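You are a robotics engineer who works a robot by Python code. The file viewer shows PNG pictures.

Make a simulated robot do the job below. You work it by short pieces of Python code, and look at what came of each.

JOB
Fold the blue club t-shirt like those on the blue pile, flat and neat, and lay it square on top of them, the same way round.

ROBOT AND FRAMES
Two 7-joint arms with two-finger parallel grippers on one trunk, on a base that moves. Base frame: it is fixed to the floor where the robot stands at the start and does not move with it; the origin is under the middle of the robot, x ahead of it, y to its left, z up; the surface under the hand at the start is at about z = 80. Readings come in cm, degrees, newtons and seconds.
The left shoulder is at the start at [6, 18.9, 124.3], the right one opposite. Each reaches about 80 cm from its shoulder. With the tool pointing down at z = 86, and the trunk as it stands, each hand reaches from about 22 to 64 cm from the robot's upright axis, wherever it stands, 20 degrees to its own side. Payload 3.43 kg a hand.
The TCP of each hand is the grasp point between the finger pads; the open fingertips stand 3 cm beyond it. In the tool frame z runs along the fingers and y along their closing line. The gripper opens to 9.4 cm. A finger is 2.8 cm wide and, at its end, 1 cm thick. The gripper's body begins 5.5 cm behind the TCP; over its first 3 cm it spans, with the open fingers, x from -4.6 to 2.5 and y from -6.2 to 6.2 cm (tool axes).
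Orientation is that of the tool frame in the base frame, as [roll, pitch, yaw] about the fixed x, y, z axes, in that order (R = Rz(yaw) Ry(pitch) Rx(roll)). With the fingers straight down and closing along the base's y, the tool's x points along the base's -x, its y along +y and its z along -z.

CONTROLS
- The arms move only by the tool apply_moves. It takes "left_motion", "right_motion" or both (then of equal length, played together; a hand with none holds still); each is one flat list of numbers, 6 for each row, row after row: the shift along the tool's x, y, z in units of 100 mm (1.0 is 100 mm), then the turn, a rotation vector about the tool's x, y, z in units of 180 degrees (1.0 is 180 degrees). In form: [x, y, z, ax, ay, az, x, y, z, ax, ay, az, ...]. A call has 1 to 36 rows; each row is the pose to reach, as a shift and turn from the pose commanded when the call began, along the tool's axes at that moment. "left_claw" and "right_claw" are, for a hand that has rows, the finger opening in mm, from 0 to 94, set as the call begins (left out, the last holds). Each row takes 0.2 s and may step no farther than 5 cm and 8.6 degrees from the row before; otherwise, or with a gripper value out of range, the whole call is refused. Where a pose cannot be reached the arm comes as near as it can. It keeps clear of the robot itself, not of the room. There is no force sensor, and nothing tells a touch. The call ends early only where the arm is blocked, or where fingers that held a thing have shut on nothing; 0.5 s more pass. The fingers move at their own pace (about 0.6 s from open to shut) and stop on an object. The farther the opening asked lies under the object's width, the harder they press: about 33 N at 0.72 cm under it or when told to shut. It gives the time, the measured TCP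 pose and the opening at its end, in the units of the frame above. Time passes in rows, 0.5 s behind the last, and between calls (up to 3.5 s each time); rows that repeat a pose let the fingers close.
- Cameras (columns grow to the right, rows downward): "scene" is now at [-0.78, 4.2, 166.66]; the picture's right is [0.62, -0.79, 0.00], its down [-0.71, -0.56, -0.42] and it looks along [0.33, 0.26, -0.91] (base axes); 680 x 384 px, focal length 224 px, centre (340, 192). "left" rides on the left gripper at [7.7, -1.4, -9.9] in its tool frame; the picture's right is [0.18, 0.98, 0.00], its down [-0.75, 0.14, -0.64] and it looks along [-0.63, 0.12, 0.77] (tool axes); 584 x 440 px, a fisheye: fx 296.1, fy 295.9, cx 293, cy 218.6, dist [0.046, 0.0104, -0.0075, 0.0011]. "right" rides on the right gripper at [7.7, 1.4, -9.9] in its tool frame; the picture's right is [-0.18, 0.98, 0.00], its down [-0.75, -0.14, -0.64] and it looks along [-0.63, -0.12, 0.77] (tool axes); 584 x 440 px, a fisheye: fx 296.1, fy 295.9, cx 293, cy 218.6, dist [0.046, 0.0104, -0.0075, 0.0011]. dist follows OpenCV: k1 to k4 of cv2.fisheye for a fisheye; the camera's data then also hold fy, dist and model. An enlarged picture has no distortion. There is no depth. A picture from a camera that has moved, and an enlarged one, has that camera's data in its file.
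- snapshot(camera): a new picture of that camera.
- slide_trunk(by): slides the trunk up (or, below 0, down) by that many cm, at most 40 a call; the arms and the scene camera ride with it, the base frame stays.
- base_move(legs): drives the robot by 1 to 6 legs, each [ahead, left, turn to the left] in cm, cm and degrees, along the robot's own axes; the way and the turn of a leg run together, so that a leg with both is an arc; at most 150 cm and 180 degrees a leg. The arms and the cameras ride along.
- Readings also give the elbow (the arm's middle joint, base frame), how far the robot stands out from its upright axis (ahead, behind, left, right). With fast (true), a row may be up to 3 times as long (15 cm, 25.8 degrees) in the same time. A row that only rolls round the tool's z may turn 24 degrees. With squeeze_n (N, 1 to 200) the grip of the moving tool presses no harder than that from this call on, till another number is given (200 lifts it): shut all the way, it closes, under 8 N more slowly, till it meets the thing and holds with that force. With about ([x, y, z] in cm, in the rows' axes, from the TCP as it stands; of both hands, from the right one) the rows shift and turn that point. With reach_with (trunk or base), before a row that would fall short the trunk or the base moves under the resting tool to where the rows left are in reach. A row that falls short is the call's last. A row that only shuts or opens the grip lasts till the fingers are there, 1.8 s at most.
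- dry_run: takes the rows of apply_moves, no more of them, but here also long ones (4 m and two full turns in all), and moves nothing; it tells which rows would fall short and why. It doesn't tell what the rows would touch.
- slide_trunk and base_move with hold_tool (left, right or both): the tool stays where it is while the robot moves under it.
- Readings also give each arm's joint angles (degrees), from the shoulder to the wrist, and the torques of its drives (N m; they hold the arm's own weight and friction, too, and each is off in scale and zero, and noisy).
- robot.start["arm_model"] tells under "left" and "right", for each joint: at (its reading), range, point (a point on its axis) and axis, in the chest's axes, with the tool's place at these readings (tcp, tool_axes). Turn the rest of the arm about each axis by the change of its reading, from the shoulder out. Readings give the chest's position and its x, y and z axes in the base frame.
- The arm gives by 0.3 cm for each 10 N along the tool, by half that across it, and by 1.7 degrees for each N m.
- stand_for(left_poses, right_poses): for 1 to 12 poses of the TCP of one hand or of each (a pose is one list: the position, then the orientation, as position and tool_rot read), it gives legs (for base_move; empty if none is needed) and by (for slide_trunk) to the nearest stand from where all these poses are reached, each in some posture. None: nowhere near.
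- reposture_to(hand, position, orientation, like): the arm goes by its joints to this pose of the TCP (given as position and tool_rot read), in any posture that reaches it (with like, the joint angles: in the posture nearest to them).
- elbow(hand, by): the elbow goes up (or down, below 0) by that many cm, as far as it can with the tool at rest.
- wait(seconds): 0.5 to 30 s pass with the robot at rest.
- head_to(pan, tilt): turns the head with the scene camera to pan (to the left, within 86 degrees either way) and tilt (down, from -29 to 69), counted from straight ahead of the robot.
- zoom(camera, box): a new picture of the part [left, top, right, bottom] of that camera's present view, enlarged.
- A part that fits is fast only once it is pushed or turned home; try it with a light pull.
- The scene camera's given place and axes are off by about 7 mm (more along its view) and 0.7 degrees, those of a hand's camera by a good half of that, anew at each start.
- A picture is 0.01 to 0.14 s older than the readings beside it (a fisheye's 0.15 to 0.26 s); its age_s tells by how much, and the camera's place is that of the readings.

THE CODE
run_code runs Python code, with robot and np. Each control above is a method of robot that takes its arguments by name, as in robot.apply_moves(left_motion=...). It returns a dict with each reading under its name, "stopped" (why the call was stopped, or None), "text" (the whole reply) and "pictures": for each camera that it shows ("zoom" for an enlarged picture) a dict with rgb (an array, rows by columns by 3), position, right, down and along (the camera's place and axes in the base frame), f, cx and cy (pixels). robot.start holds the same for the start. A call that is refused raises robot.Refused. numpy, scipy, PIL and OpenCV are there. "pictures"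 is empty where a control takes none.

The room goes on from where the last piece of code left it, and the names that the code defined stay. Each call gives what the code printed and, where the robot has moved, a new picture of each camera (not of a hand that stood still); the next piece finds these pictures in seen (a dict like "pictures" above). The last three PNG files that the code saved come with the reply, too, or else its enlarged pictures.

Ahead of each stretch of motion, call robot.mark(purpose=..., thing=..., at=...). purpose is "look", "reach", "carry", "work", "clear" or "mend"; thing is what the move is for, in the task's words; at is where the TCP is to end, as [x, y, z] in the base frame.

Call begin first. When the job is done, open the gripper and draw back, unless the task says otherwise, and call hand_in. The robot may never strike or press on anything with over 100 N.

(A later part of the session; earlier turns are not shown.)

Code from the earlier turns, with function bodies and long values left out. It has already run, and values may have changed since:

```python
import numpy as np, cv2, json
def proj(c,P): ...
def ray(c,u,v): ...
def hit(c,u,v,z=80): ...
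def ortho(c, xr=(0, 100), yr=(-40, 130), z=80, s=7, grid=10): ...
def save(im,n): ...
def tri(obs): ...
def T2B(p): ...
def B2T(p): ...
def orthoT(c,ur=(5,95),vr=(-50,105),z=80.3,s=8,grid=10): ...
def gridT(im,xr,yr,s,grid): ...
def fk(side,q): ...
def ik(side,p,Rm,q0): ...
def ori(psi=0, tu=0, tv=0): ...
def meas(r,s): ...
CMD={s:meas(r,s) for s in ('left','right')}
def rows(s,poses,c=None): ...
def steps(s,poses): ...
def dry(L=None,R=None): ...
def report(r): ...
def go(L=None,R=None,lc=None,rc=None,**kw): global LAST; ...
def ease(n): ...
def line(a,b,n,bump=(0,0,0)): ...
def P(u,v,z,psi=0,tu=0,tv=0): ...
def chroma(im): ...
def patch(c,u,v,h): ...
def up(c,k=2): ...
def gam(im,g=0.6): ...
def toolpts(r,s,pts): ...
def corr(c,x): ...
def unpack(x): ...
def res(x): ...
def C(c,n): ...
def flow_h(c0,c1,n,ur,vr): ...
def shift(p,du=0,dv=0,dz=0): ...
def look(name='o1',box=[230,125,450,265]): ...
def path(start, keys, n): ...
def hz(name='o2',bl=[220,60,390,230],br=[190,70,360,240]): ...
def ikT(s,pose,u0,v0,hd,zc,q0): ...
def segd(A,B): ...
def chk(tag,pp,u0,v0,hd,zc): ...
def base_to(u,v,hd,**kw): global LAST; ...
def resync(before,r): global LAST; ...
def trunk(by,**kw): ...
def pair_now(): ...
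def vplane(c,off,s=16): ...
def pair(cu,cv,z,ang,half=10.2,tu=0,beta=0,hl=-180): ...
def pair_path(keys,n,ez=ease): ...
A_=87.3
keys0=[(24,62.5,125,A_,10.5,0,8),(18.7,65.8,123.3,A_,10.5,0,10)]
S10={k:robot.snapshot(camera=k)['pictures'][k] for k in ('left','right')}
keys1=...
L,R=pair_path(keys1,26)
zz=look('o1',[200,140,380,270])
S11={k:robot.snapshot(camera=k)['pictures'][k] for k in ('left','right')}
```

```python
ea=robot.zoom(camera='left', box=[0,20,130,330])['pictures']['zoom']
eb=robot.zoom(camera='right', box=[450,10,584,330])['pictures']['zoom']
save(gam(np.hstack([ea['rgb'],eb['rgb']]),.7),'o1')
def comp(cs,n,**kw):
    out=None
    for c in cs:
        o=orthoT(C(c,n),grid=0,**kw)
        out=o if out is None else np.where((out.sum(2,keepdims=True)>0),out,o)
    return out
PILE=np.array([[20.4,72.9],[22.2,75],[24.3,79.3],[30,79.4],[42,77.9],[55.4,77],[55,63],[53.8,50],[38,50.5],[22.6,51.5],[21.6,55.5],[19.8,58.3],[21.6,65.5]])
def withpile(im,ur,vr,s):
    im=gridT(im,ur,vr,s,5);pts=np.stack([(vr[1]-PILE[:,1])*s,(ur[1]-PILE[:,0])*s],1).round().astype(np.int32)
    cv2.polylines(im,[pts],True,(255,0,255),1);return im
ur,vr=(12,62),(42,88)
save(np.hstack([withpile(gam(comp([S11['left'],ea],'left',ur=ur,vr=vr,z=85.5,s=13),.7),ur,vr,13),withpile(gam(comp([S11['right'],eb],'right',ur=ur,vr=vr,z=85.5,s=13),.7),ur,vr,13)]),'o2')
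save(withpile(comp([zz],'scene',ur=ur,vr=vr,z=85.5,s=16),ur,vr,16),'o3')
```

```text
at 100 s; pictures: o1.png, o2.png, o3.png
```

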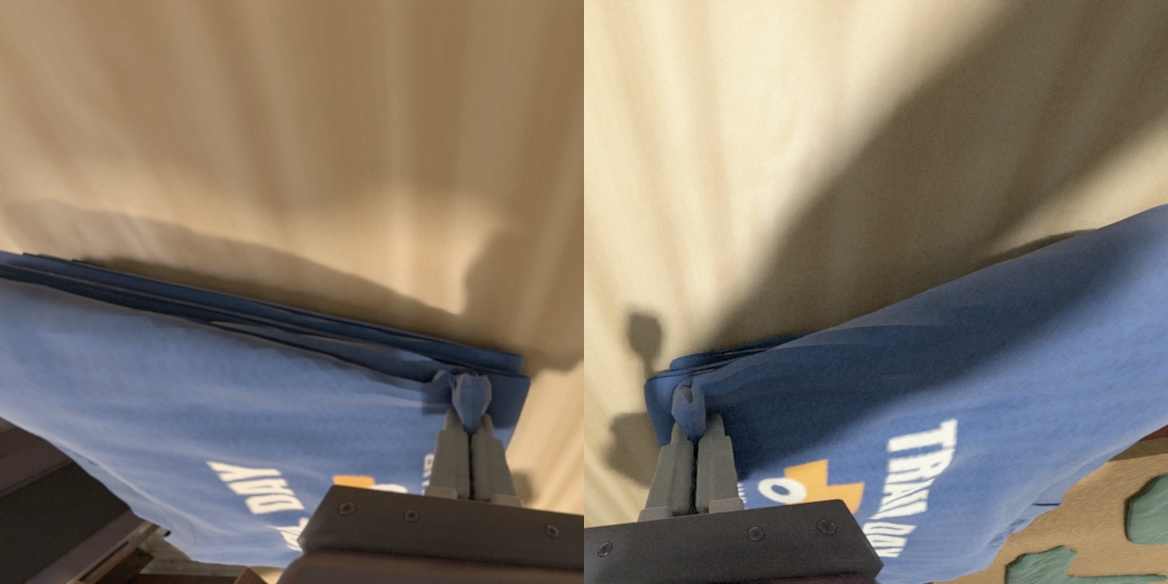

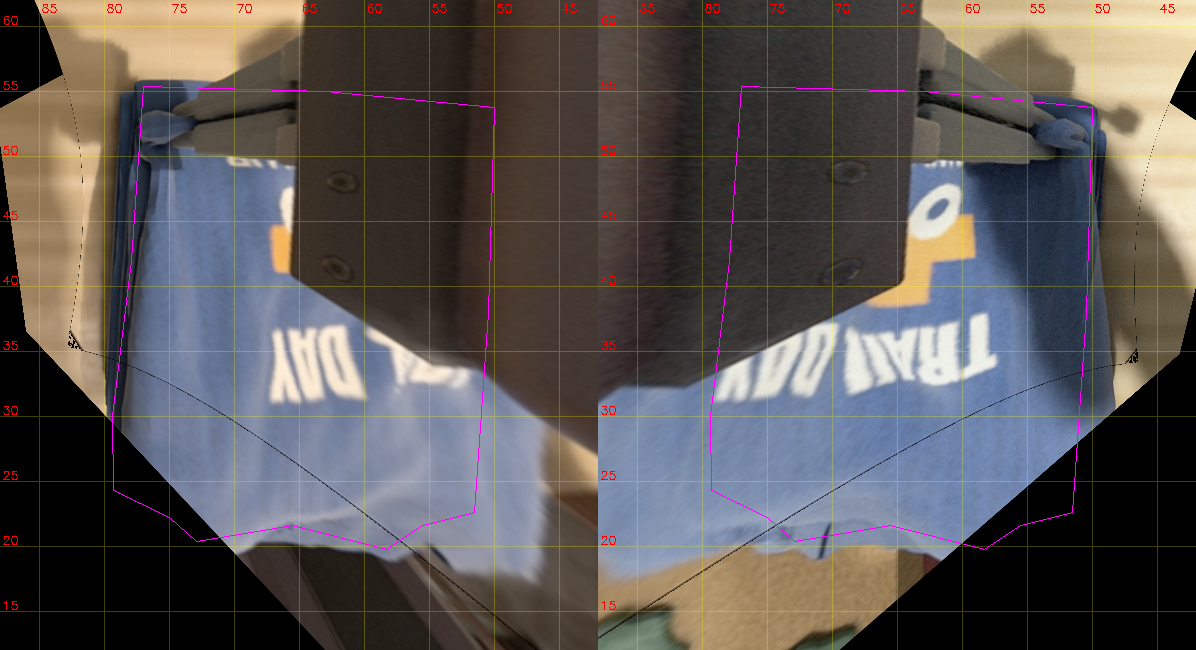

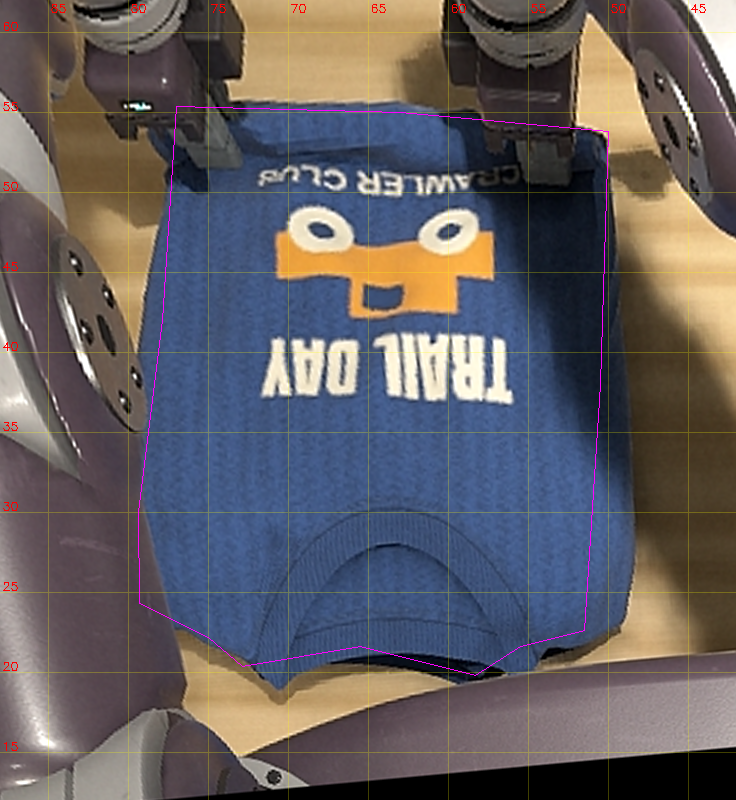

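```python
def gray(im): return cv2.GaussianBlur(cv2.cvtColor(im,cv2.COLOR_RGB2GRAY).astype(np.float32),(0,0),1.5)
def height_at(cs,c2,u,v,h=2.0,zs=np.arange(84,90.1,.2)):
    px=proj(cs,T2B([u,v,85.5]));out=[]
    for z in zs:
        p=B2T(hit(cs,*px,z))
        a=gray(orthoT(cs,(p[0]-h,p[0]+h),(p[1]-h,p[1]+h),z=z,s=10,grid=0))[:38,:38]
        b=gray(orthoT(c2,(p[0]-h-.6,p[0]+h+.6),(p[1]-h-.6,p[1]+h+.6),z=z,s=10,grid=0))
        out.append((round(float(cv2.matchTemplate(b,a,cv2.TM_CCOEFF_NORMED).max()),2),round(z,1)))
    return max(out)
cs=C(zz,'scene')
for u,v in [(47.5,60),(45,58),(43,60),(39,57.5),(39,60),(39,63),(39,67),(39,70.5),(45.5,70)]:
    print((u,v),'R',height_at(cs,C(S11['right'],'right'),u,v),'L',height_at(cs,C(S11['left'],'left'),u,v))
```

```text
(47.5, 60) R (0.83, np.float64(87.4)) L (0.43, np.float64(85.6))
(45, 58) R (0.97, np.float64(88.6)) L (0.72, np.float64(87.2))
(43, 60) R (0.89, np.float64(85.2)) L (0.44, np.float64(87.4))
(39, 57.5) R (0.65, np.float64(85.4)) L (0.63, np.float64(86.0))
(39, 60) R (0.4, np.float64(88.2)) L (-0.01, np.float64(89.2))
(39, 63) R (0.62, np.float64(88.4)) L (0.53, np.float64(88.8))
(39, 67) R (0.56, np.float64(88.8)) L (0.64, np.float64(88.0))
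(39, 70.5) R (0.63, np.float64(89.0)) L (0.8, np.float64(88.8))
(45.5, 70) R (0.57, np.float64(84.8)) L (0.64, np.float64(87.6))
at 100 s; pictures: none, as the robot has not moved
```

```python
fa=robot.zoom(camera='left', box=[0,60,260,345])['pictures']['zoom']
fb=robot.zoom(camera='right', box=[320,30,584,365])['pictures']['zoom']
save(gam(np.hstack([fa['rgb'],fb['rgb']]),.7),'o1')
ga=robot.zoom(camera='left', box=[0,30,330,150])['pictures']['zoom']
save(gam(up(ga),.55)[250:850],'o2')
zc_=robot.zoom(camera='scene', box=[258,205,340,260])['pictures']['zoom'];save(gam(up(zc_),.6),'o3')
```

```text
at 104 s; pictures: o1.png, o2.png, o3.png
```

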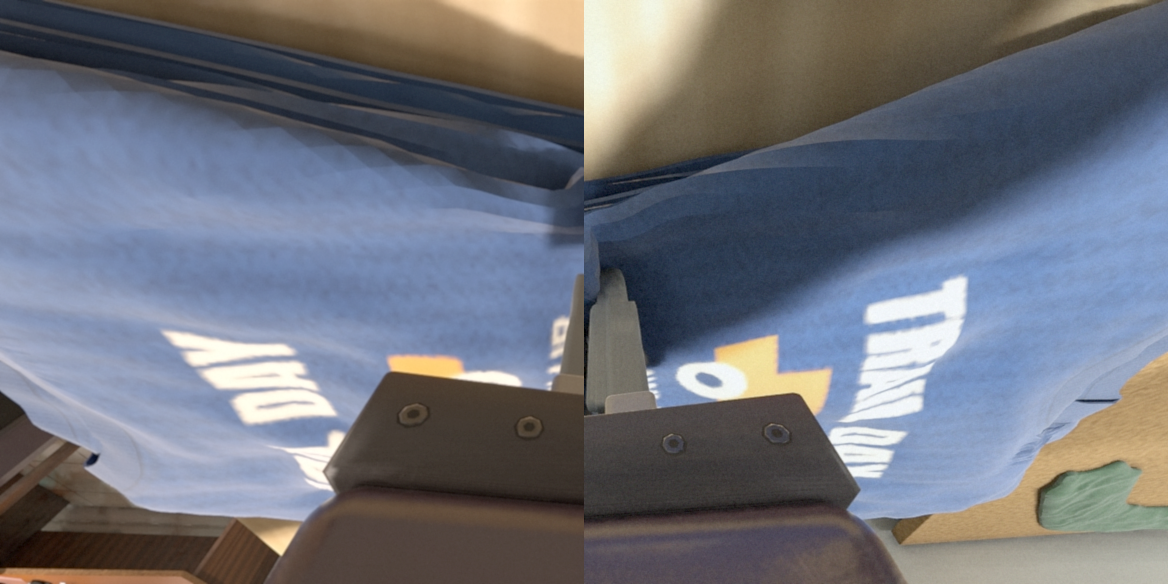

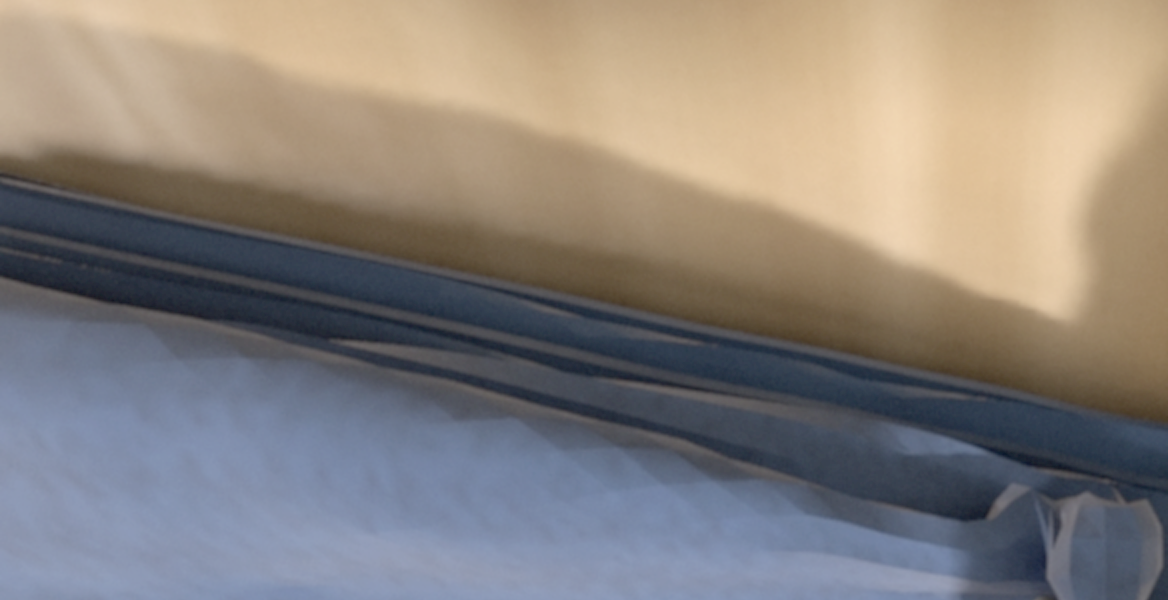

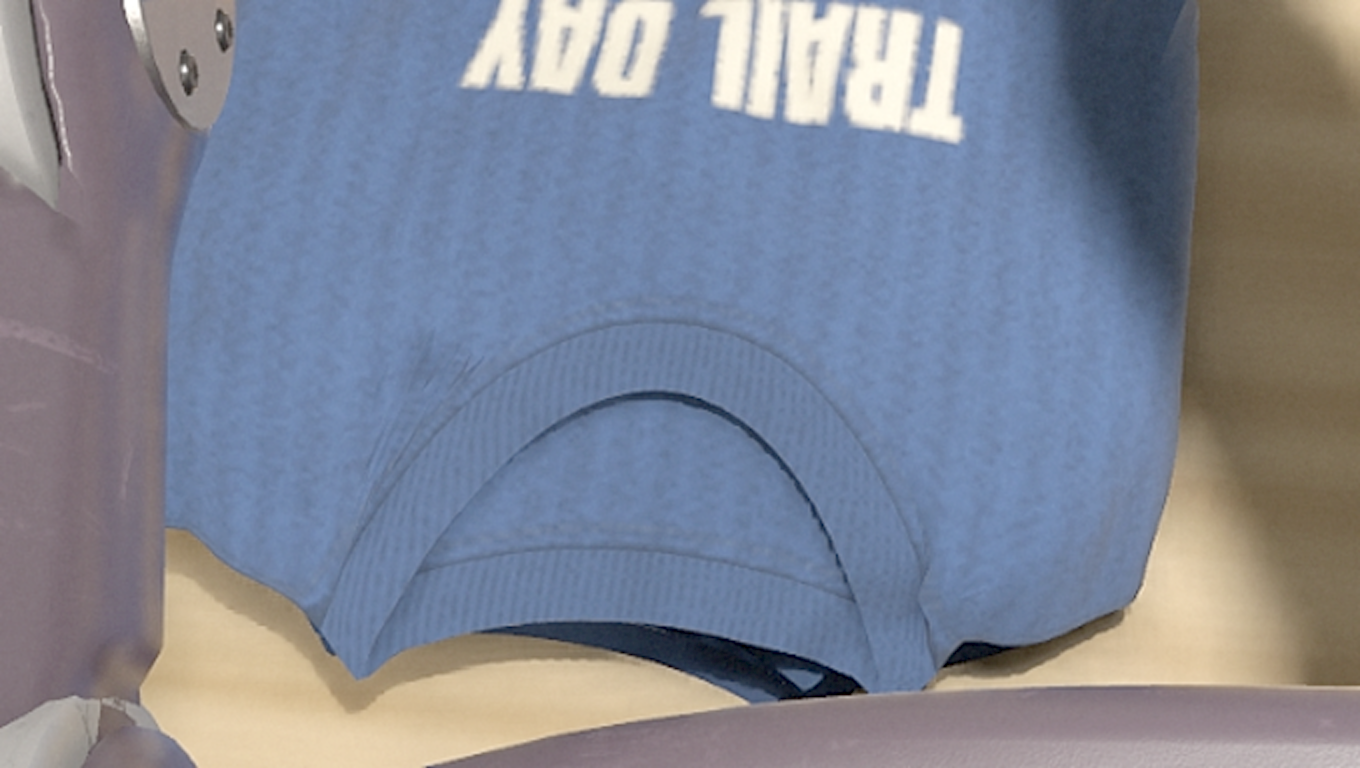

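```python
for n,obs in dict(T=[(C(fb,'right'),383,277),(C(zc_,'scene'),481,71)],wheelR=[(C(fb,'right'),120,381),(cs,410,155.5)],Y=[(C(fa,'left'),163,331),(C(zc_,'scene'),231,43)],
   Dtop=[(C(fa,'left'),243,424),(C(zc_,'scene'),324,48)],neck=[(C(fb,'right'),533,400),(C(zc_,'scene'),436,345)]).items():
    p,e=tri(obs);print(n,B2T(p).round(1),e)
print([B2T(hit(C(zc_,'scene'),x/2,y/2,z)).round(1) for x,y,z in [(360,680,85),(895,695,85),(1135,605,84.5),(1190,300,85),(168,527,85),(170,290,85.5),(660,322,87.5)]])
```

```text
T [36.  55.7 87.4] [array([ 1.9, -3. ]), array([-1.7, -1. ])]
wheelR [46.6 59.5 87.4] [array([ 1. , -1.4]), array([-0.3, -0.5])]
Y [35.8 70.6 88.7] [array([1.1, 0.6]), array([-0.4,  0.4])]
Dtop [35.9 65.  88.8] [array([1.4, 0.8]), array([-0.8,  0.8])]
neck [22.9 60.5 87.2] [array([129.1, -97.6]), array([-73.3, -69.3])]
[array([19. , 70.6, 85. ]), array([19.9, 55.5, 85. ]), array([23.2, 49. , 84.5]), array([32.5, 48.3, 85. ]), array([22.8, 77.2, 85. ]), array([29.8, 78.8, 85.5]), array([29.4, 63.5, 87.5])]
at 104 s; pictures: none, as the robot has not moved
```

```python
robot.mark(purpose='mend',thing='blue club t-shirt',at=list(T2B([52.5,74.4,89.2])))
up_=[(47.8,64.1,92.6,A_,10.4,0,3),(37,64.9,103.6,A_,10.5,0,5),(30,65.9,111.2,86.5,10.5,0,5),(29,67.0,112.4,85.6,10.5,0,5)]
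dn_=[(30.5,66.9,110.4,85.6,10.5,0,5),(37,66.1,103.0,85.6,10.5,0,4),(48,64.8,92.2,85.9,10.4,0,2),(51.9,64.3,89.1,86.2,10.3,0,0)]
L,R=pair_path(up_,14);r=go(L,R);PB=5
L,R=pair_path(dn_,18);r=go(L,R);PB=0
zz=look('o1',[200,140,380,270])
S12={k:robot.snapshot(camera=k)['pictures'][k] for k in ('left','right')}
save(withpile(comp([zz],'scene',ur=ur,vr=vr,z=85.5,s=16),ur,vr,16),'o2')
ea=robot.zoom(camera='left', box=[0,20,130,330])['pictures']['zoom']
eb=robot.zoom(camera='right', box=[450,10,584,330])['pictures']['zoom']
save(np.hstack([withpile(gam(comp([S12['left'],ea],'left',ur=ur,vr=vr,z=85.5,s=13),.7),ur,vr,13),withpile(gam(comp([S12['right'],eb],'right',ur=ur,vr=vr,z=85.5,s=13),.7),ur,vr,13)]),'o3')
```

```text
left [ 29.73  77.32 112.45] err [-0.07 -0.15  0.05] [-0.  -0.5 -0.1] w 0.72 q [26.3, 19.3, 21.3, 116.0, 9.9, 26.1, -134.0] tq [-0.14, -11.18, -7.72, -2.32, 0.06, 0.06, 0.12]
right [ 28.24  56.57 112.55] err [0.04 0.04 0.15] [-0. -0.  0.] w 0.79 q [-47.6, 21.2, 29.2, 96.9, 5.9, 28.6, -38.8] tq [0.07, -11.35, -8.61, -4.34, -0.01, 0.05, -0.23]
stopped None t 107.5 chest [ -2.53  43.45 131.66] [-18.63, 38.83, 26.6]
left [52.63 74.26 89.29] err [ 0.04 -0.31  0.19] [-0.  -0.2 -0.2] w 0.74 q [8.7, 86.9, 5.6, 47.3, 0.1, 39.9, -107.1] tq [-0.04, -19.2, -9.71, -3.44, 0.17, -0.29, 0.09]
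right [51.35 53.99 89.21] err [ 0.13 -0.03  0.11] [ 0.2  0.3 -0.4] w 0.79 q [-27.6, 99.7, 0.2, 25.8, 0.4, 54.2, -54.2] tq [-0.29, -18.49, -9.69, -4.96, -0.27, -0.12, -0.2]
stopped None t 111.6 chest [ -2.32  43.43 131.64] [-18.63, 38.83, 26.6]
at 114 s; pictures: scene, right, left, o1.png, o2.png, o3.png
```

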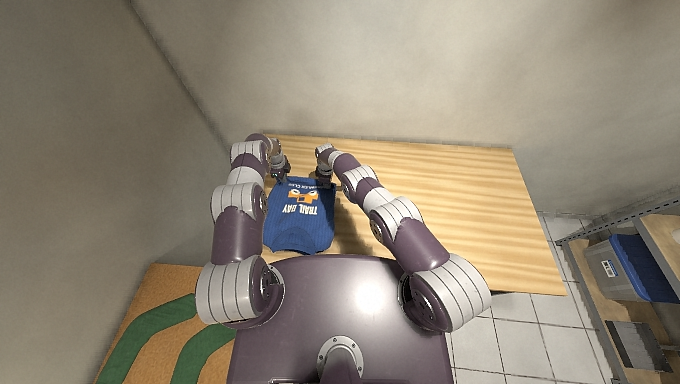

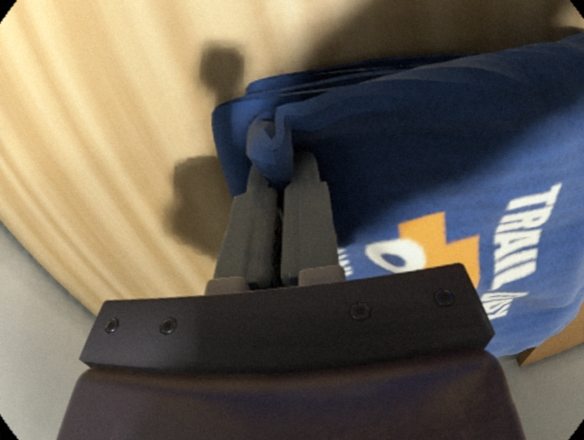

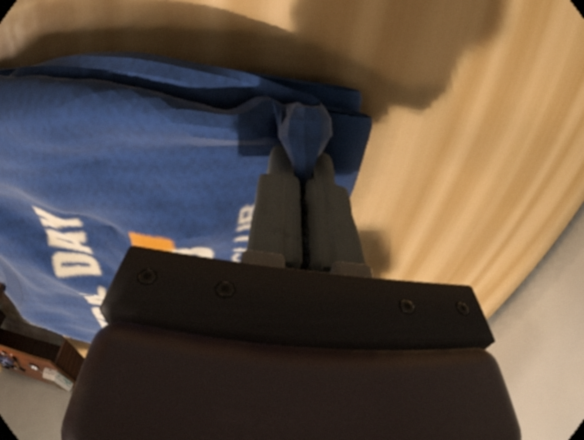

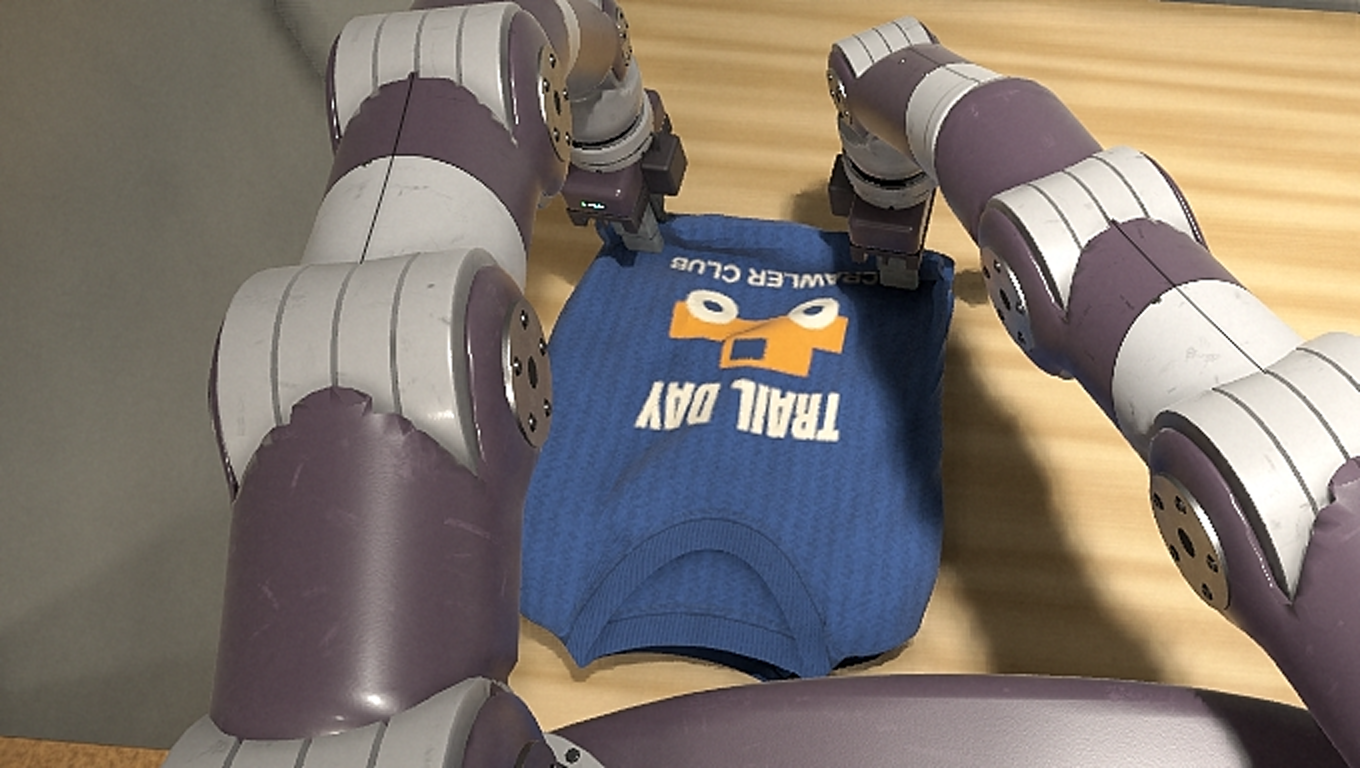

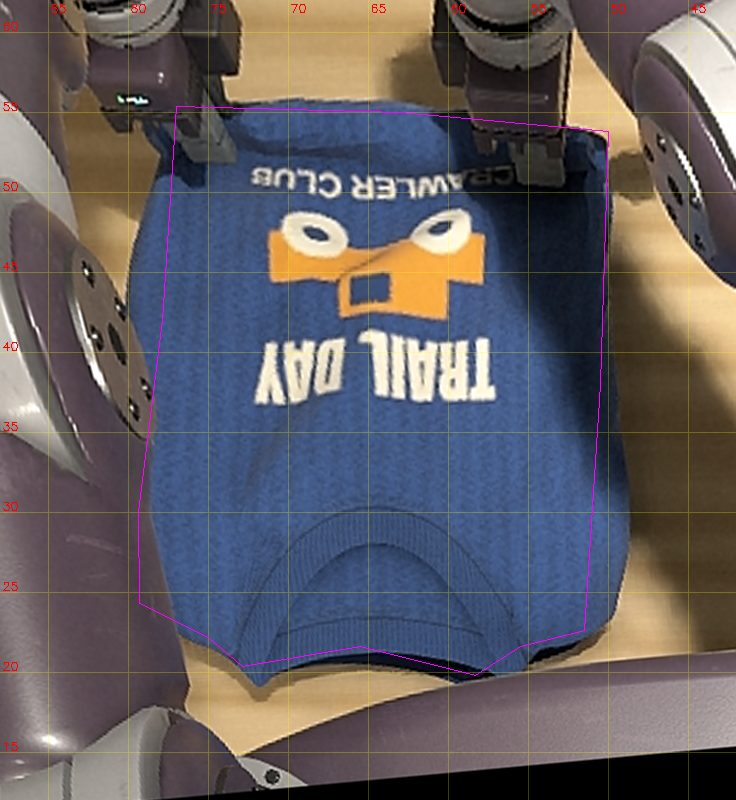

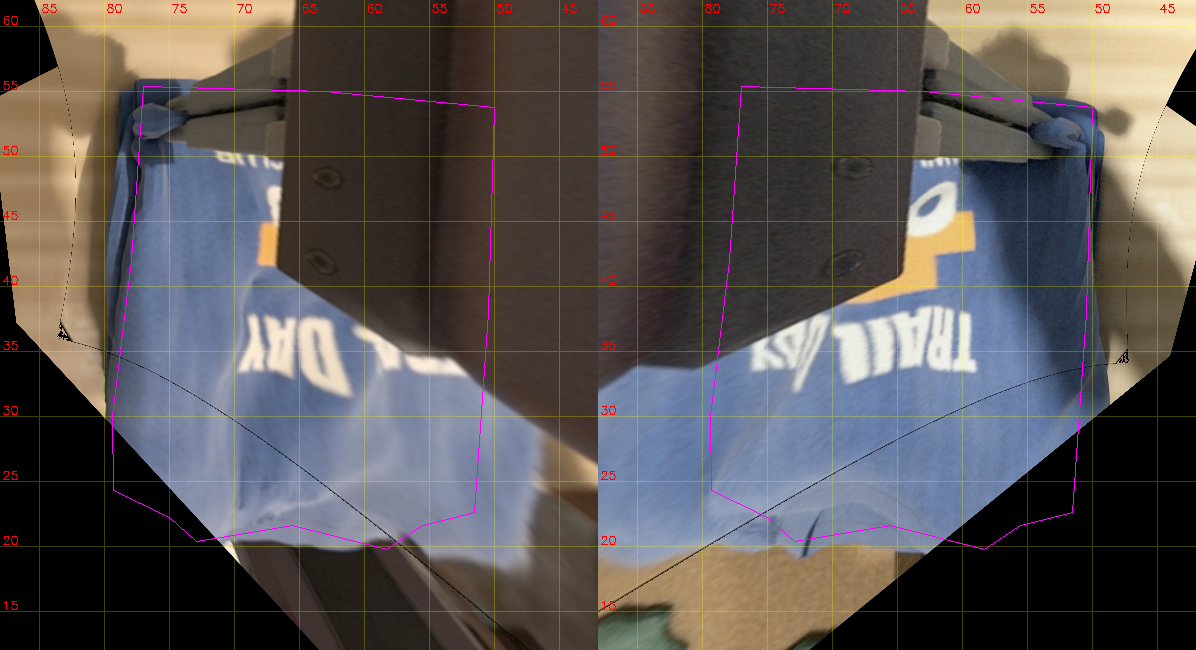

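```python
fa=robot.zoom(camera='left', box=[0,60,260,345])['pictures']['zoom']
fb=robot.zoom(camera='right', box=[320,30,584,365])['pictures']['zoom']
zc_=robot.zoom(camera='scene', box=[258,180,340,240])['pictures']['zoom']
save(gam(np.hstack([fa['rgb'],fb['rgb']]),.7),'o1');save(gam(up(zc_),.6),'o2')
cs=C(zc_,'scene')
for u,v in [(47.5,60.5),(45,58.5),(43,61),(39,58),(39,61),(39,63.5),(39,67),(39,70.5),(45.5,70.5)]:
    print((u,v),'R',height_at(cs,C(fb,'right'),u,v,1.6),'L',height_at(cs,C(fa,'left'),u,v,1.6))
```

```text
(47.5, 60.5) R (0.8, np.float64(86.8)) L (0.41, np.float64(89.0))
(45, 58.5) R (0.98, np.float64(87.8)) L (0.75, np.float64(89.8))
(43, 61) R (0.95, np.float64(85.0)) L (0.52, np.float64(84.4))
(39, 58) R (0.97, np.float64(87.6)) L (0.71, np.float64(86.6))
(39, 61) R (0.84, np.float64(88.0)) L (0.26, np.float64(88.6))
(39, 63.5) R (0.79, np.float64(88.4)) L (0.67, np.float64(89.6))
(39, 67) R (0.79, np.float64(88.4)) L (0.71, np.float64(84.6))
(39, 70.5) R (0.59, np.float64(88.0)) L (0.89, np.float64(87.6))
(45.5, 70.5) R (0.59, np.float64(89.8)) L (0.65, np.float64(87.4))
at 119 s; pictures: o1.png, o2.png
```

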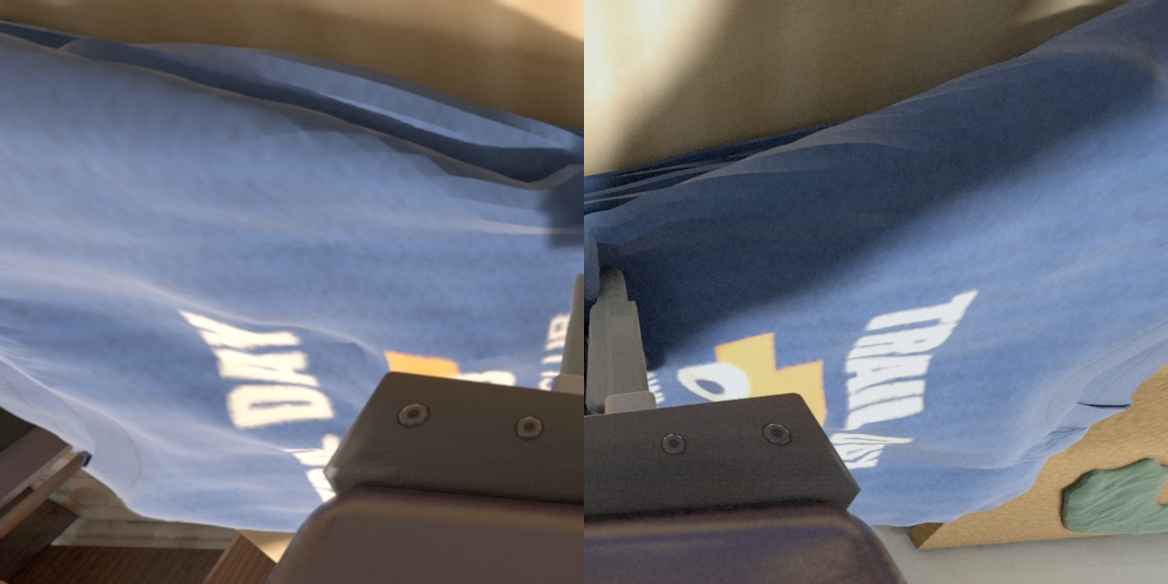

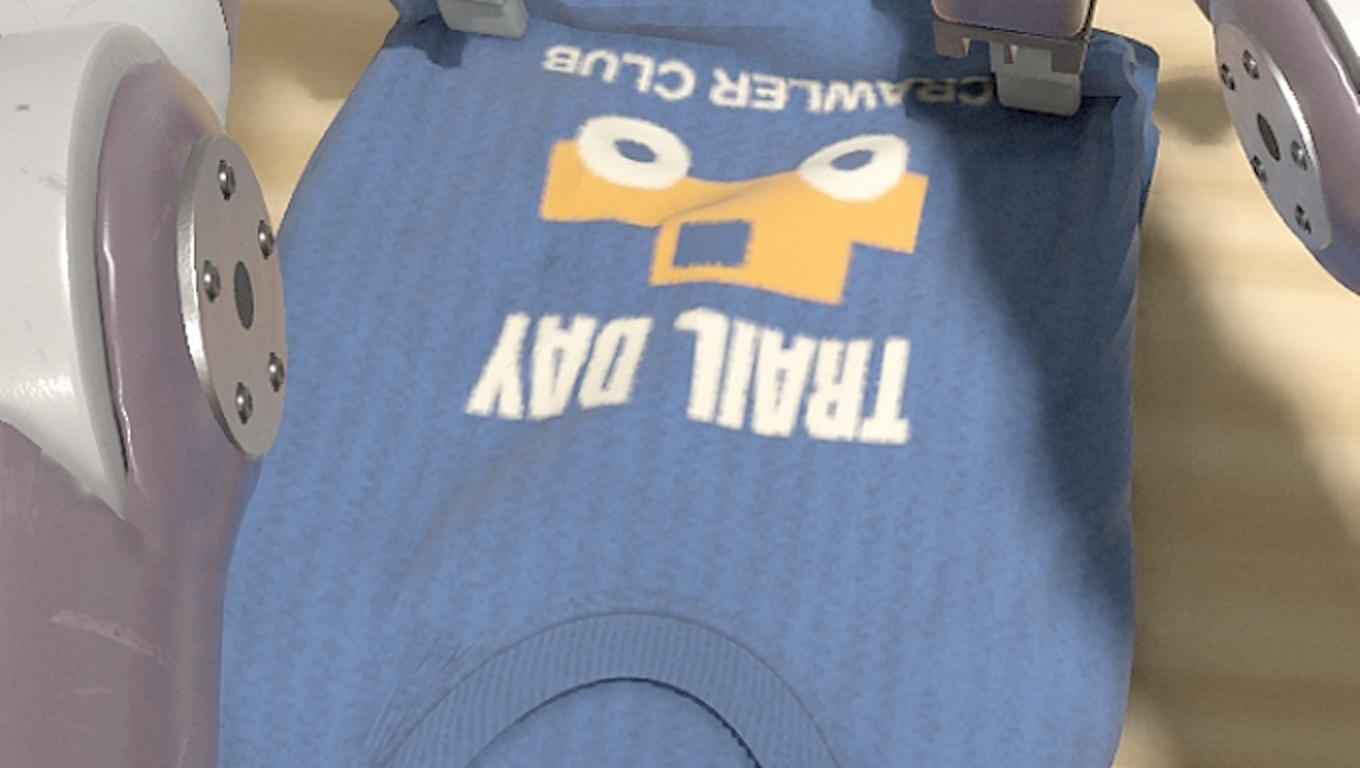

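```python
print(pair_now())
a,b=CMD['left'],CMD['right']
sq=[(.7,.2),(1.3,.5),(1.6,1.6),(1.6,4),(1.2,7)]
L=[shift(a,du,0,dz) for du,dz in sq];R=[shift(b,du,0,dz) for du,dz in sq]
t=dry(L,R)
if 'every row' in t['text']:
    robot.mark(purpose='clear',thing='blue club t-shirt',at=list(T2B(L[-1][0])))
    r=go(L,R,50,50)
    zz=look('o1',[200,140,380,270])
    save(withpile(comp([zz],'scene',ur=ur,vr=vr,z=85.5,s=16),ur,vr,16),'o2')
```

```text
(array([51.9, 64.3, 89.1]), np.float64(86.2), np.float64(10.299999999999999))
L 5 (np.float64(3.03), 0)
R 5 (np.float64(3.03), 0)
right hand would fall short: row 2, 3 (row 2: joint 6 at its end (1 is at the shoulder); short by 0.8 cm and 0.0 degrees; another posture of the arm reaches the last pose; with reach_with the robot looks for a place from which the rows are in reach)
at 123 s; pictures: scene
```

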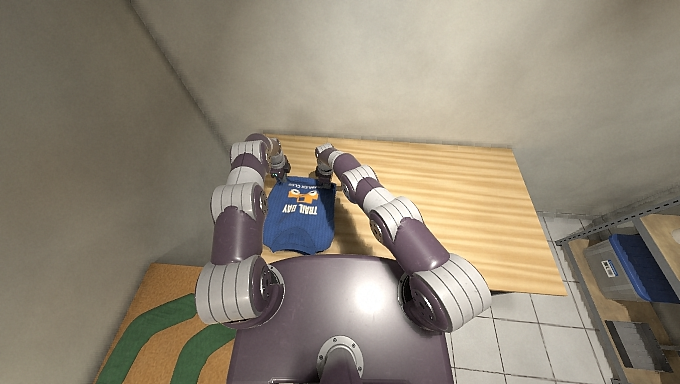

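```python
sq=[(.55,.2,2.5),(1.05,.55,5),(1.3,1.7,6),(1.3,4,6),(.9,7,6)]
pp=[pair(51.9+du,64.4,89.1+dz,86.2,10.3,tu,0) for du,dz,tu in sq]
L=[p[0] for p in pp];R=[p[1] for p in pp]
t=dry(L,R)
if 'every row' in t['text']:
    robot.mark(purpose='clear',thing='blue club t-shirt',at=list(T2B(L[-1][0])))
    r=go(L,R,50,50);PTU=6
    zz=look('o1',[200,140,380,270])
    save(withpile(comp([zz],'scene',ur=ur,vr=vr,z=85.5,s=16),ur,vr,16),'o2')
```

```text
L 5 (np.float64(3.03), np.float64(2.5))
R 5 (np.float64(3.03), np.float64(2.5))
every row is in reach
left [53.5  74.47 96.24] err [ 0.02 -0.21  0.14] [ 0.1 -0.3 -0.3] w 5.02 q [9.3, 70.1, 11.0, 61.2, 3.4, 31.6, -110.5] tq [0.26, -18.13, -9.85, -3.56, 0.07, -0.07, 0.05]
right [52.24 54.14 96.19] err [0.12 0.01 0.09] [ 0.1 -0.  -0.1] w 4.94 q [-28.6, 75.8, 13.0, 43.6, -5.2, 42.7, -49.4] tq [-0.37, -17.93, -10.09, -5.14, -0.13, 0.04, -0.13]
stopped None t 128.4 chest [ -2.27  43.46 131.63] [-18.63, 38.83, 26.6]
at 128 s; pictures: scene, right, left, o1.png, o2.png
```

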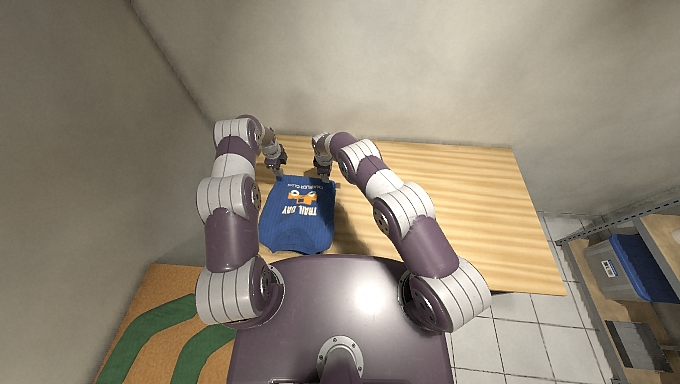

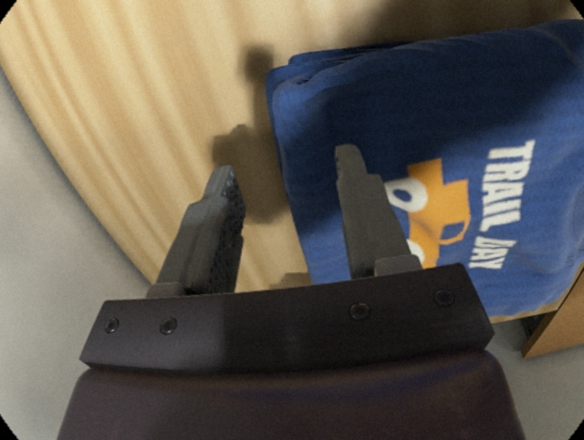

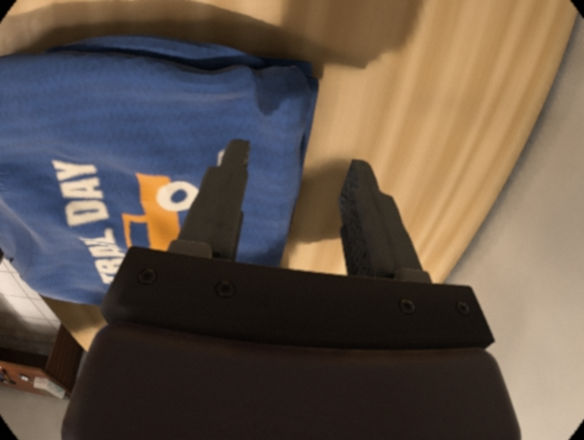

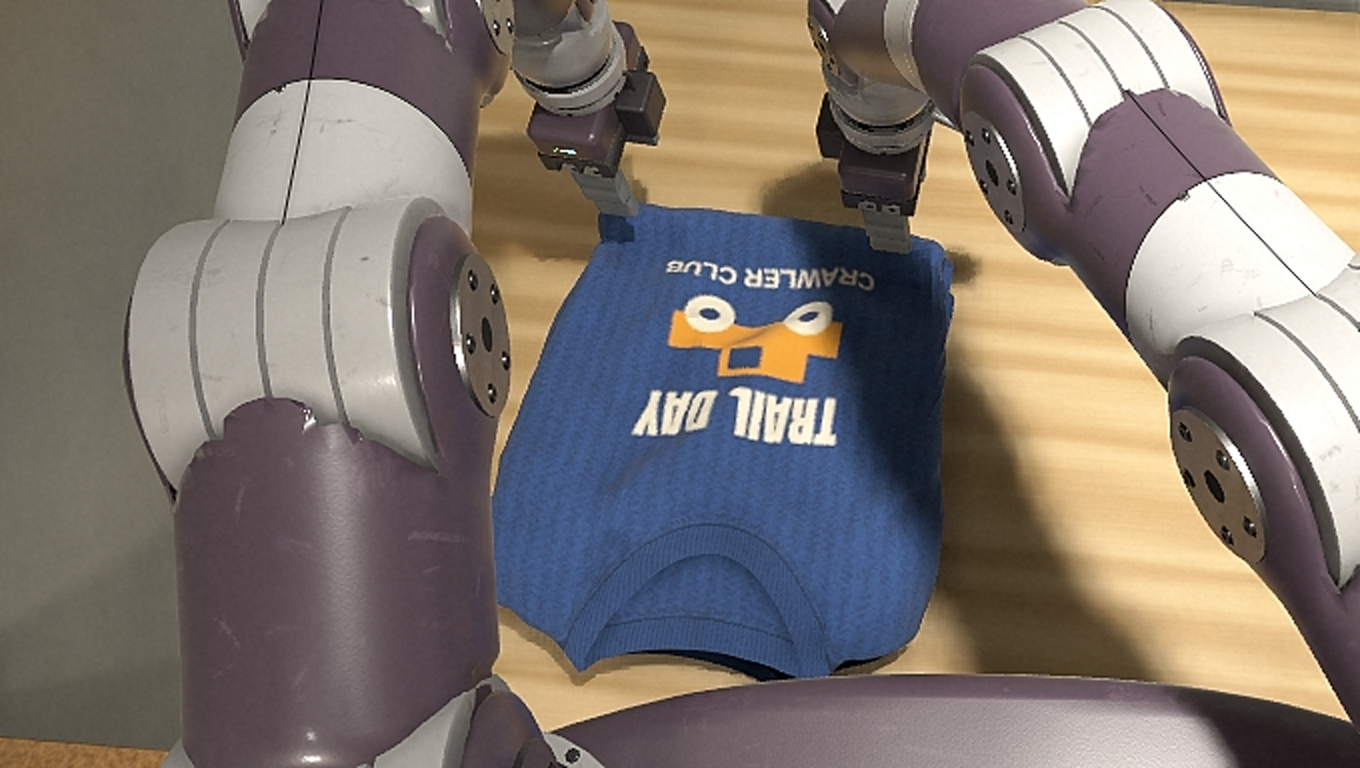

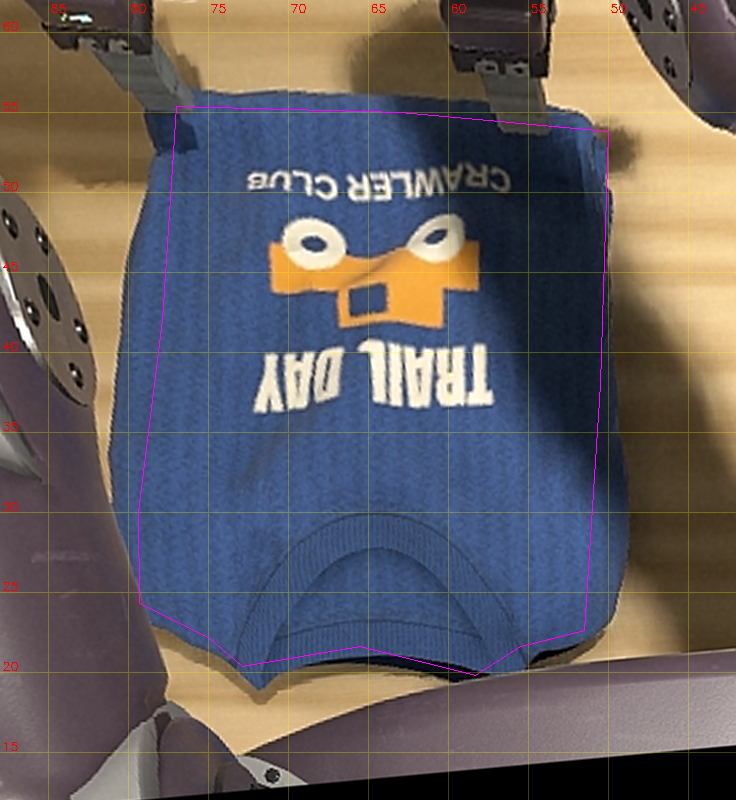

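```python
S13={k:robot.snapshot(camera=k)['pictures'][k] for k in ('left','right')}
fa=robot.zoom(camera='left', box=[0,30,330,310])['pictures']['zoom']
fb=robot.zoom(camera='right', box=[260,10,584,330])['pictures']['zoom']
zc_=robot.zoom(camera='scene', box=[250,170,345,258])['pictures']['zoom']
save(gam(np.hstack([fa['rgb'],fb['rgb']]),.65),'o1')
cs=C(zc_,'scene')
for u,v in [(50.5,58),(47.5,60.5),(45,58.5),(42.5,61),(43,65),(38.5,58),(38.5,61),(38.5,63.5),(38.5,67),(38.5,70.5),(45.5,70.5),(47,68.5)]:
    print((u,v),'R',height_at(cs,C(fb,'right'),u,v,1.6,np.arange(85.6,90.1,.2)),'L',height_at(cs,C(fa,'left'),u,v,1.6,np.arange(85.6,90.1,.2)))
save(np.hstack([withpile(gam(comp([fa,S13['left']],'left',ur=ur,vr=vr,z=86,s=13),.7),ur,vr,13),withpile(gam(comp([fb,S13['right']],'right',ur=ur,vr=vr,z=86,s=13),.7),ur,vr,13)]),'o2')
save(gam(up(zc_),.65),'o3')
```

```text
(50.5, 58) R (0.65, np.float64(88.0)) L (0.4, np.float64(88.0))
(47.5, 60.5) R (0.95, np.float64(88.6)) L (0.63, np.float64(85.8))
(45, 58.5) R (0.97, np.float64(88.2)) L (0.88, np.float64(86.6))
(42.5, 61) R (0.97, np.float64(88.0)) L (0.9, np.float64(85.6))
(43, 65) R (0.64, np.float64(87.2)) L (0.67, np.float64(87.8))
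(38.5, 58) R (0.99, np.float64(87.4)) L (0.7, np.float64(90.0))
(38.5, 61) R (0.88, np.float64(87.0)) L (0.4, np.float64(87.2))
(38.5, 63.5) R (0.53, np.float64(88.2)) L (0.6, np.float64(87.4))
(38.5, 67) R (0.79, np.float64(89.0)) L (0.72, np.float64(88.4))
(38.5, 70.5) R (0.91, np.float64(87.0)) L (0.94, np.float64(87.6))
(45.5, 70.5) R (0.77, np.float64(87.4)) L (0.94, np.float64(86.8))
(47, 68.5) R (0.41, np.float64(86.6)) L (0.83, np.float64(86.8))
at 128 s; pictures: o1.png, o2.png, o3.png
```

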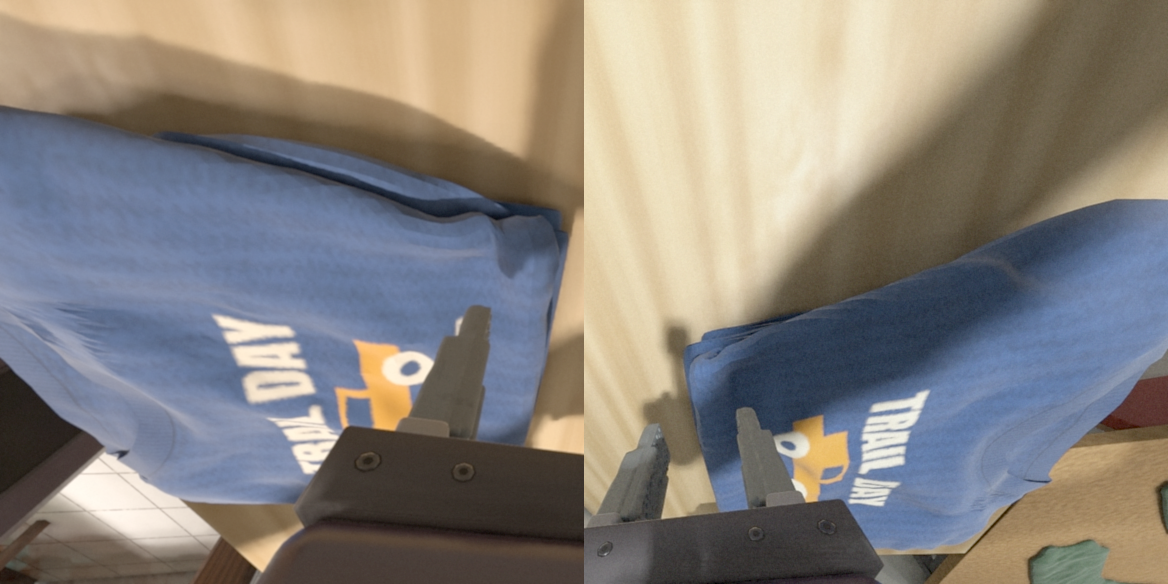

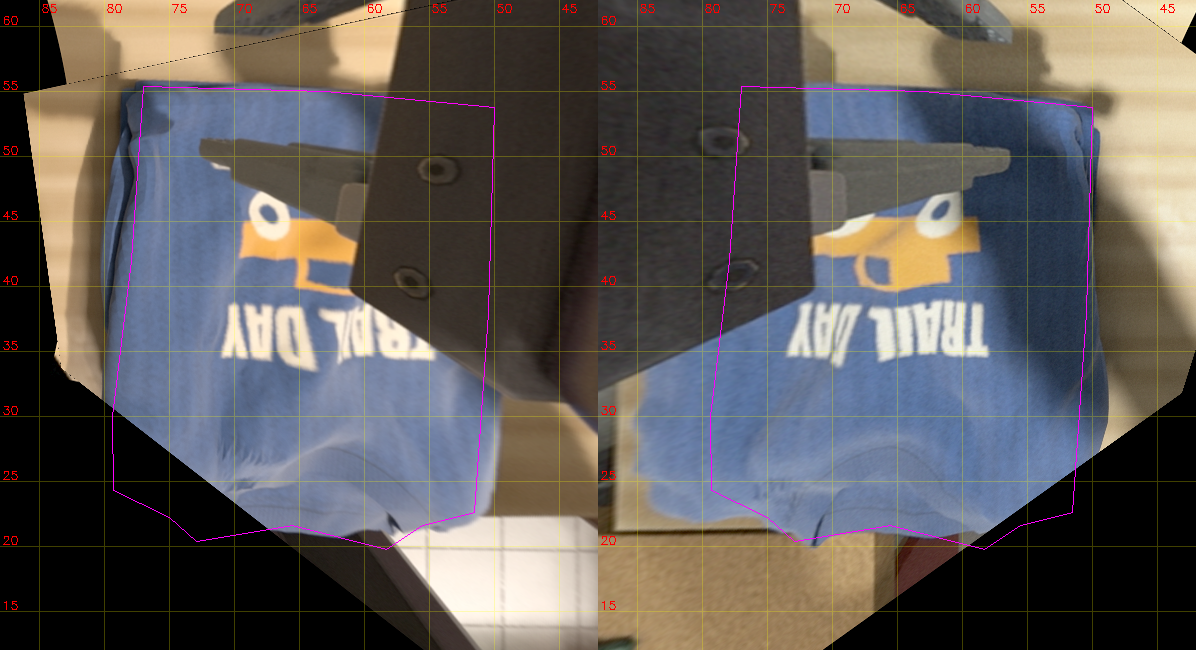

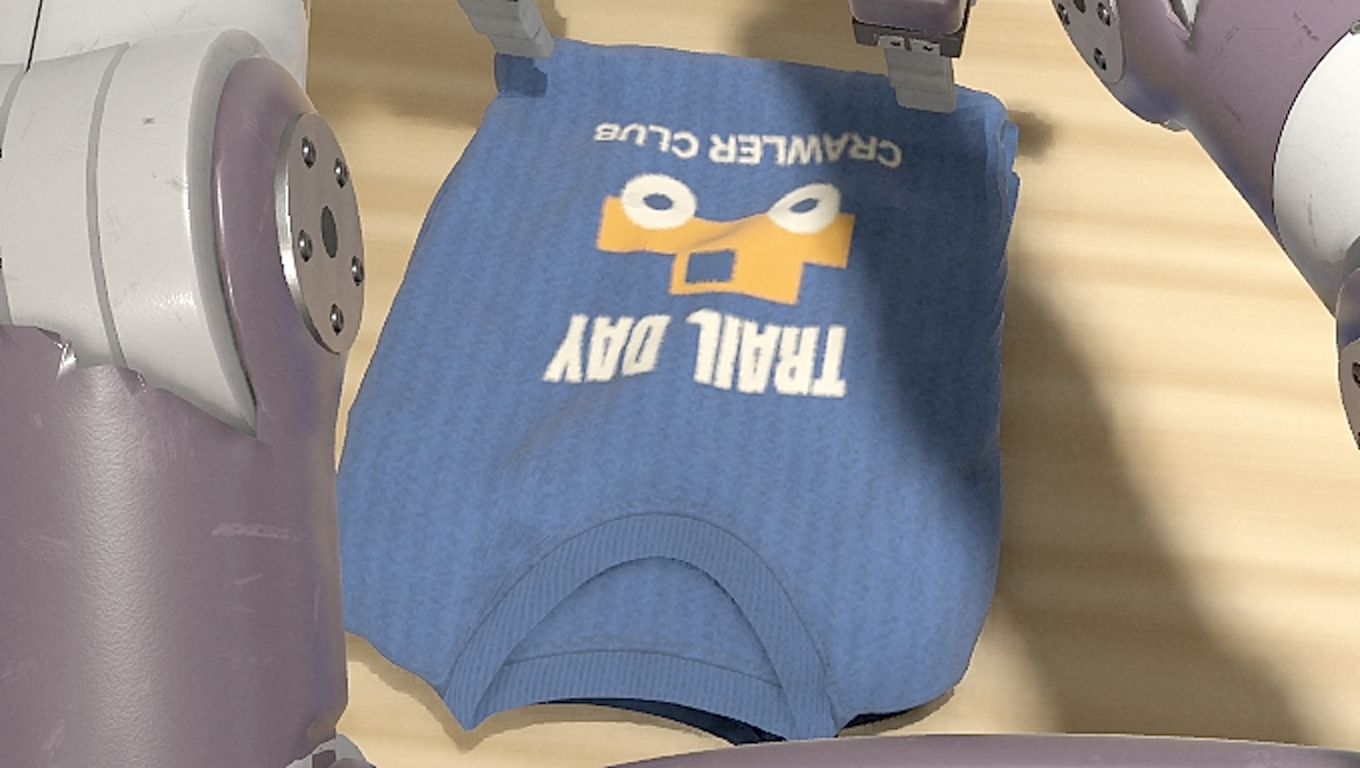

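```python
def zoom_at(cam,base,u,v,z,half):
    px=proj(C(base,cam),T2B([u,v,z]));H,W=base['rgb'].shape[:2]
    b=[max(0,px[0]-half),max(0,px[1]-half),min(W,px[0]+half),min(H,px[1]+half)]
    if b[2]-b[0]<20 or b[3]-b[1]<20: return None
    return C(robot.zoom(camera=cam,box=[int(x) for x in b])['pictures']['zoom'],cam)
sc0=robot.snapshot(camera='scene')['pictures']['scene']
def hp(im):
    g=np.log(im.astype(np.float32).mean(2)+5);return cv2.GaussianBlur(g,(0,0),1.2)-cv2.GaussianBlur(g,(0,0),5)
ZS=[zoom_at('scene',sc0,u,64.5,87,30) for u in (28,46)]
ZL=[zoom_at('left',S13['left'],u,v,87,75) for u,v in ((31,70),(44,72))]
ZR=[zoom_at('right',S13['right'],u,v,87,75) for u,v in ((31,59),(44,57))]
zs=np.arange(84.6,90.3,.2)
def hz_at(cs,c2,u,v,h=1.7):
    px=proj(cs,T2B([u,v,87]));out=[]
    for z in zs:
        p=B2T(hit(cs,*px,z))
        a=hp(orthoT(cs,(p[0]-h-.5,p[0]+h+.5),(p[1]-h-.5,p[1]+h+.5),z=z,s=10,grid=0))[5:39,5:39]
        bb=orthoT(c2,(p[0]-h-1,p[0]+h+1),(p[1]-h-1,p[1]+h+1),z=z,s=10,grid=0)
        if (bb.sum(2)==0).any(): continue
        out.append((round(float(cv2.matchTemplate(hp(bb)[3:-3,3:-3],a,cv2.TM_CCOEFF_NORMED).max()),2),round(float(z),1)))
    return max(out) if out else (0,0)
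print('      '+''.join('%11d'%v for v in range(77,50,-3)))
for u in range(52,22,-3):
    row=[]
    for v in range(77,50,-3):
        k=0 if u<37 else 1
        c=max(hz_at(ZS[k],ZL[k],u,v),hz_at(ZS[k],ZR[k],u,v))
        row.append('%5.1f(%.2f)'%(c[1],c[0]))
    print('%5d '%u+''.join(row))
save(gam(np.hstack([ZL[0]['rgb'],ZR[0]['rgb']]),.7),'o1')
```

```text
77         74         71         68         65         62         59         56         53
   52   0.0(0.00)  0.0(0.00)  0.0(0.00)  0.0(0.00)  0.0(0.00)  0.0(0.00)  0.0(0.00)  0.0(0.00)  0.0(0.00)
   49   0.0(0.00)  0.0(0.00)  0.0(0.00)  0.0(0.00)  0.0(0.00)  0.0(0.00)  0.0(0.00)  0.0(0.00)  0.0(0.00)
   46  90.2(0.11) 87.8(0.75) 88.0(0.61) 86.4(0.71)  0.0(0.00) 86.0(0.62) 88.8(0.90) 88.6(0.89)  0.0(0.00)
   43   0.0(0.00) 86.2(0.68) 87.2(0.82) 88.0(0.79) 86.0(0.27) 86.8(0.25) 87.2(0.85) 87.8(0.88)  0.0(0.00)
   40   0.0(0.00) 85.4(0.66) 86.8(0.95) 87.8(0.76) 85.0(0.39) 87.4(0.51) 86.6(0.84) 85.8(0.34)  0.0(0.00)
   37   0.0(0.00)  0.0(0.00)  0.0(0.00) 84.6(0.27) 86.0(0.45)  0.0(0.00)  0.0(0.00)  0.0(0.00)  0.0(0.00)
   34   0.0(0.00)  0.0(0.00) 87.6(0.71) 87.0(0.53) 88.0(0.38) 86.8(0.83) 87.6(0.88) 87.2(0.83)  0.0(0.00)
   31   0.0(0.00)  0.0(0.00) 84.6(0.50) 87.2(0.54) 86.8(0.42) 85.6(0.59) 85.8(0.55) 84.8(0.45)  0.0(0.00)
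   28   0.0(0.00)  0.0(0.00)  0.0(0.00) 84.6(0.21) 86.2(0.45) 86.4(0.43)  0.0(0.00)  0.0(0.00)  0.0(0.00)
   25   0.0(0.00)  0.0(0.00)  0.0(0.00)  0.0(0.00)  0.0(0.00) 86.0(0.30)  0.0(0.00)  0.0(0.00)  0.0(0.00)
at 128 s; pictures: o1.png
```

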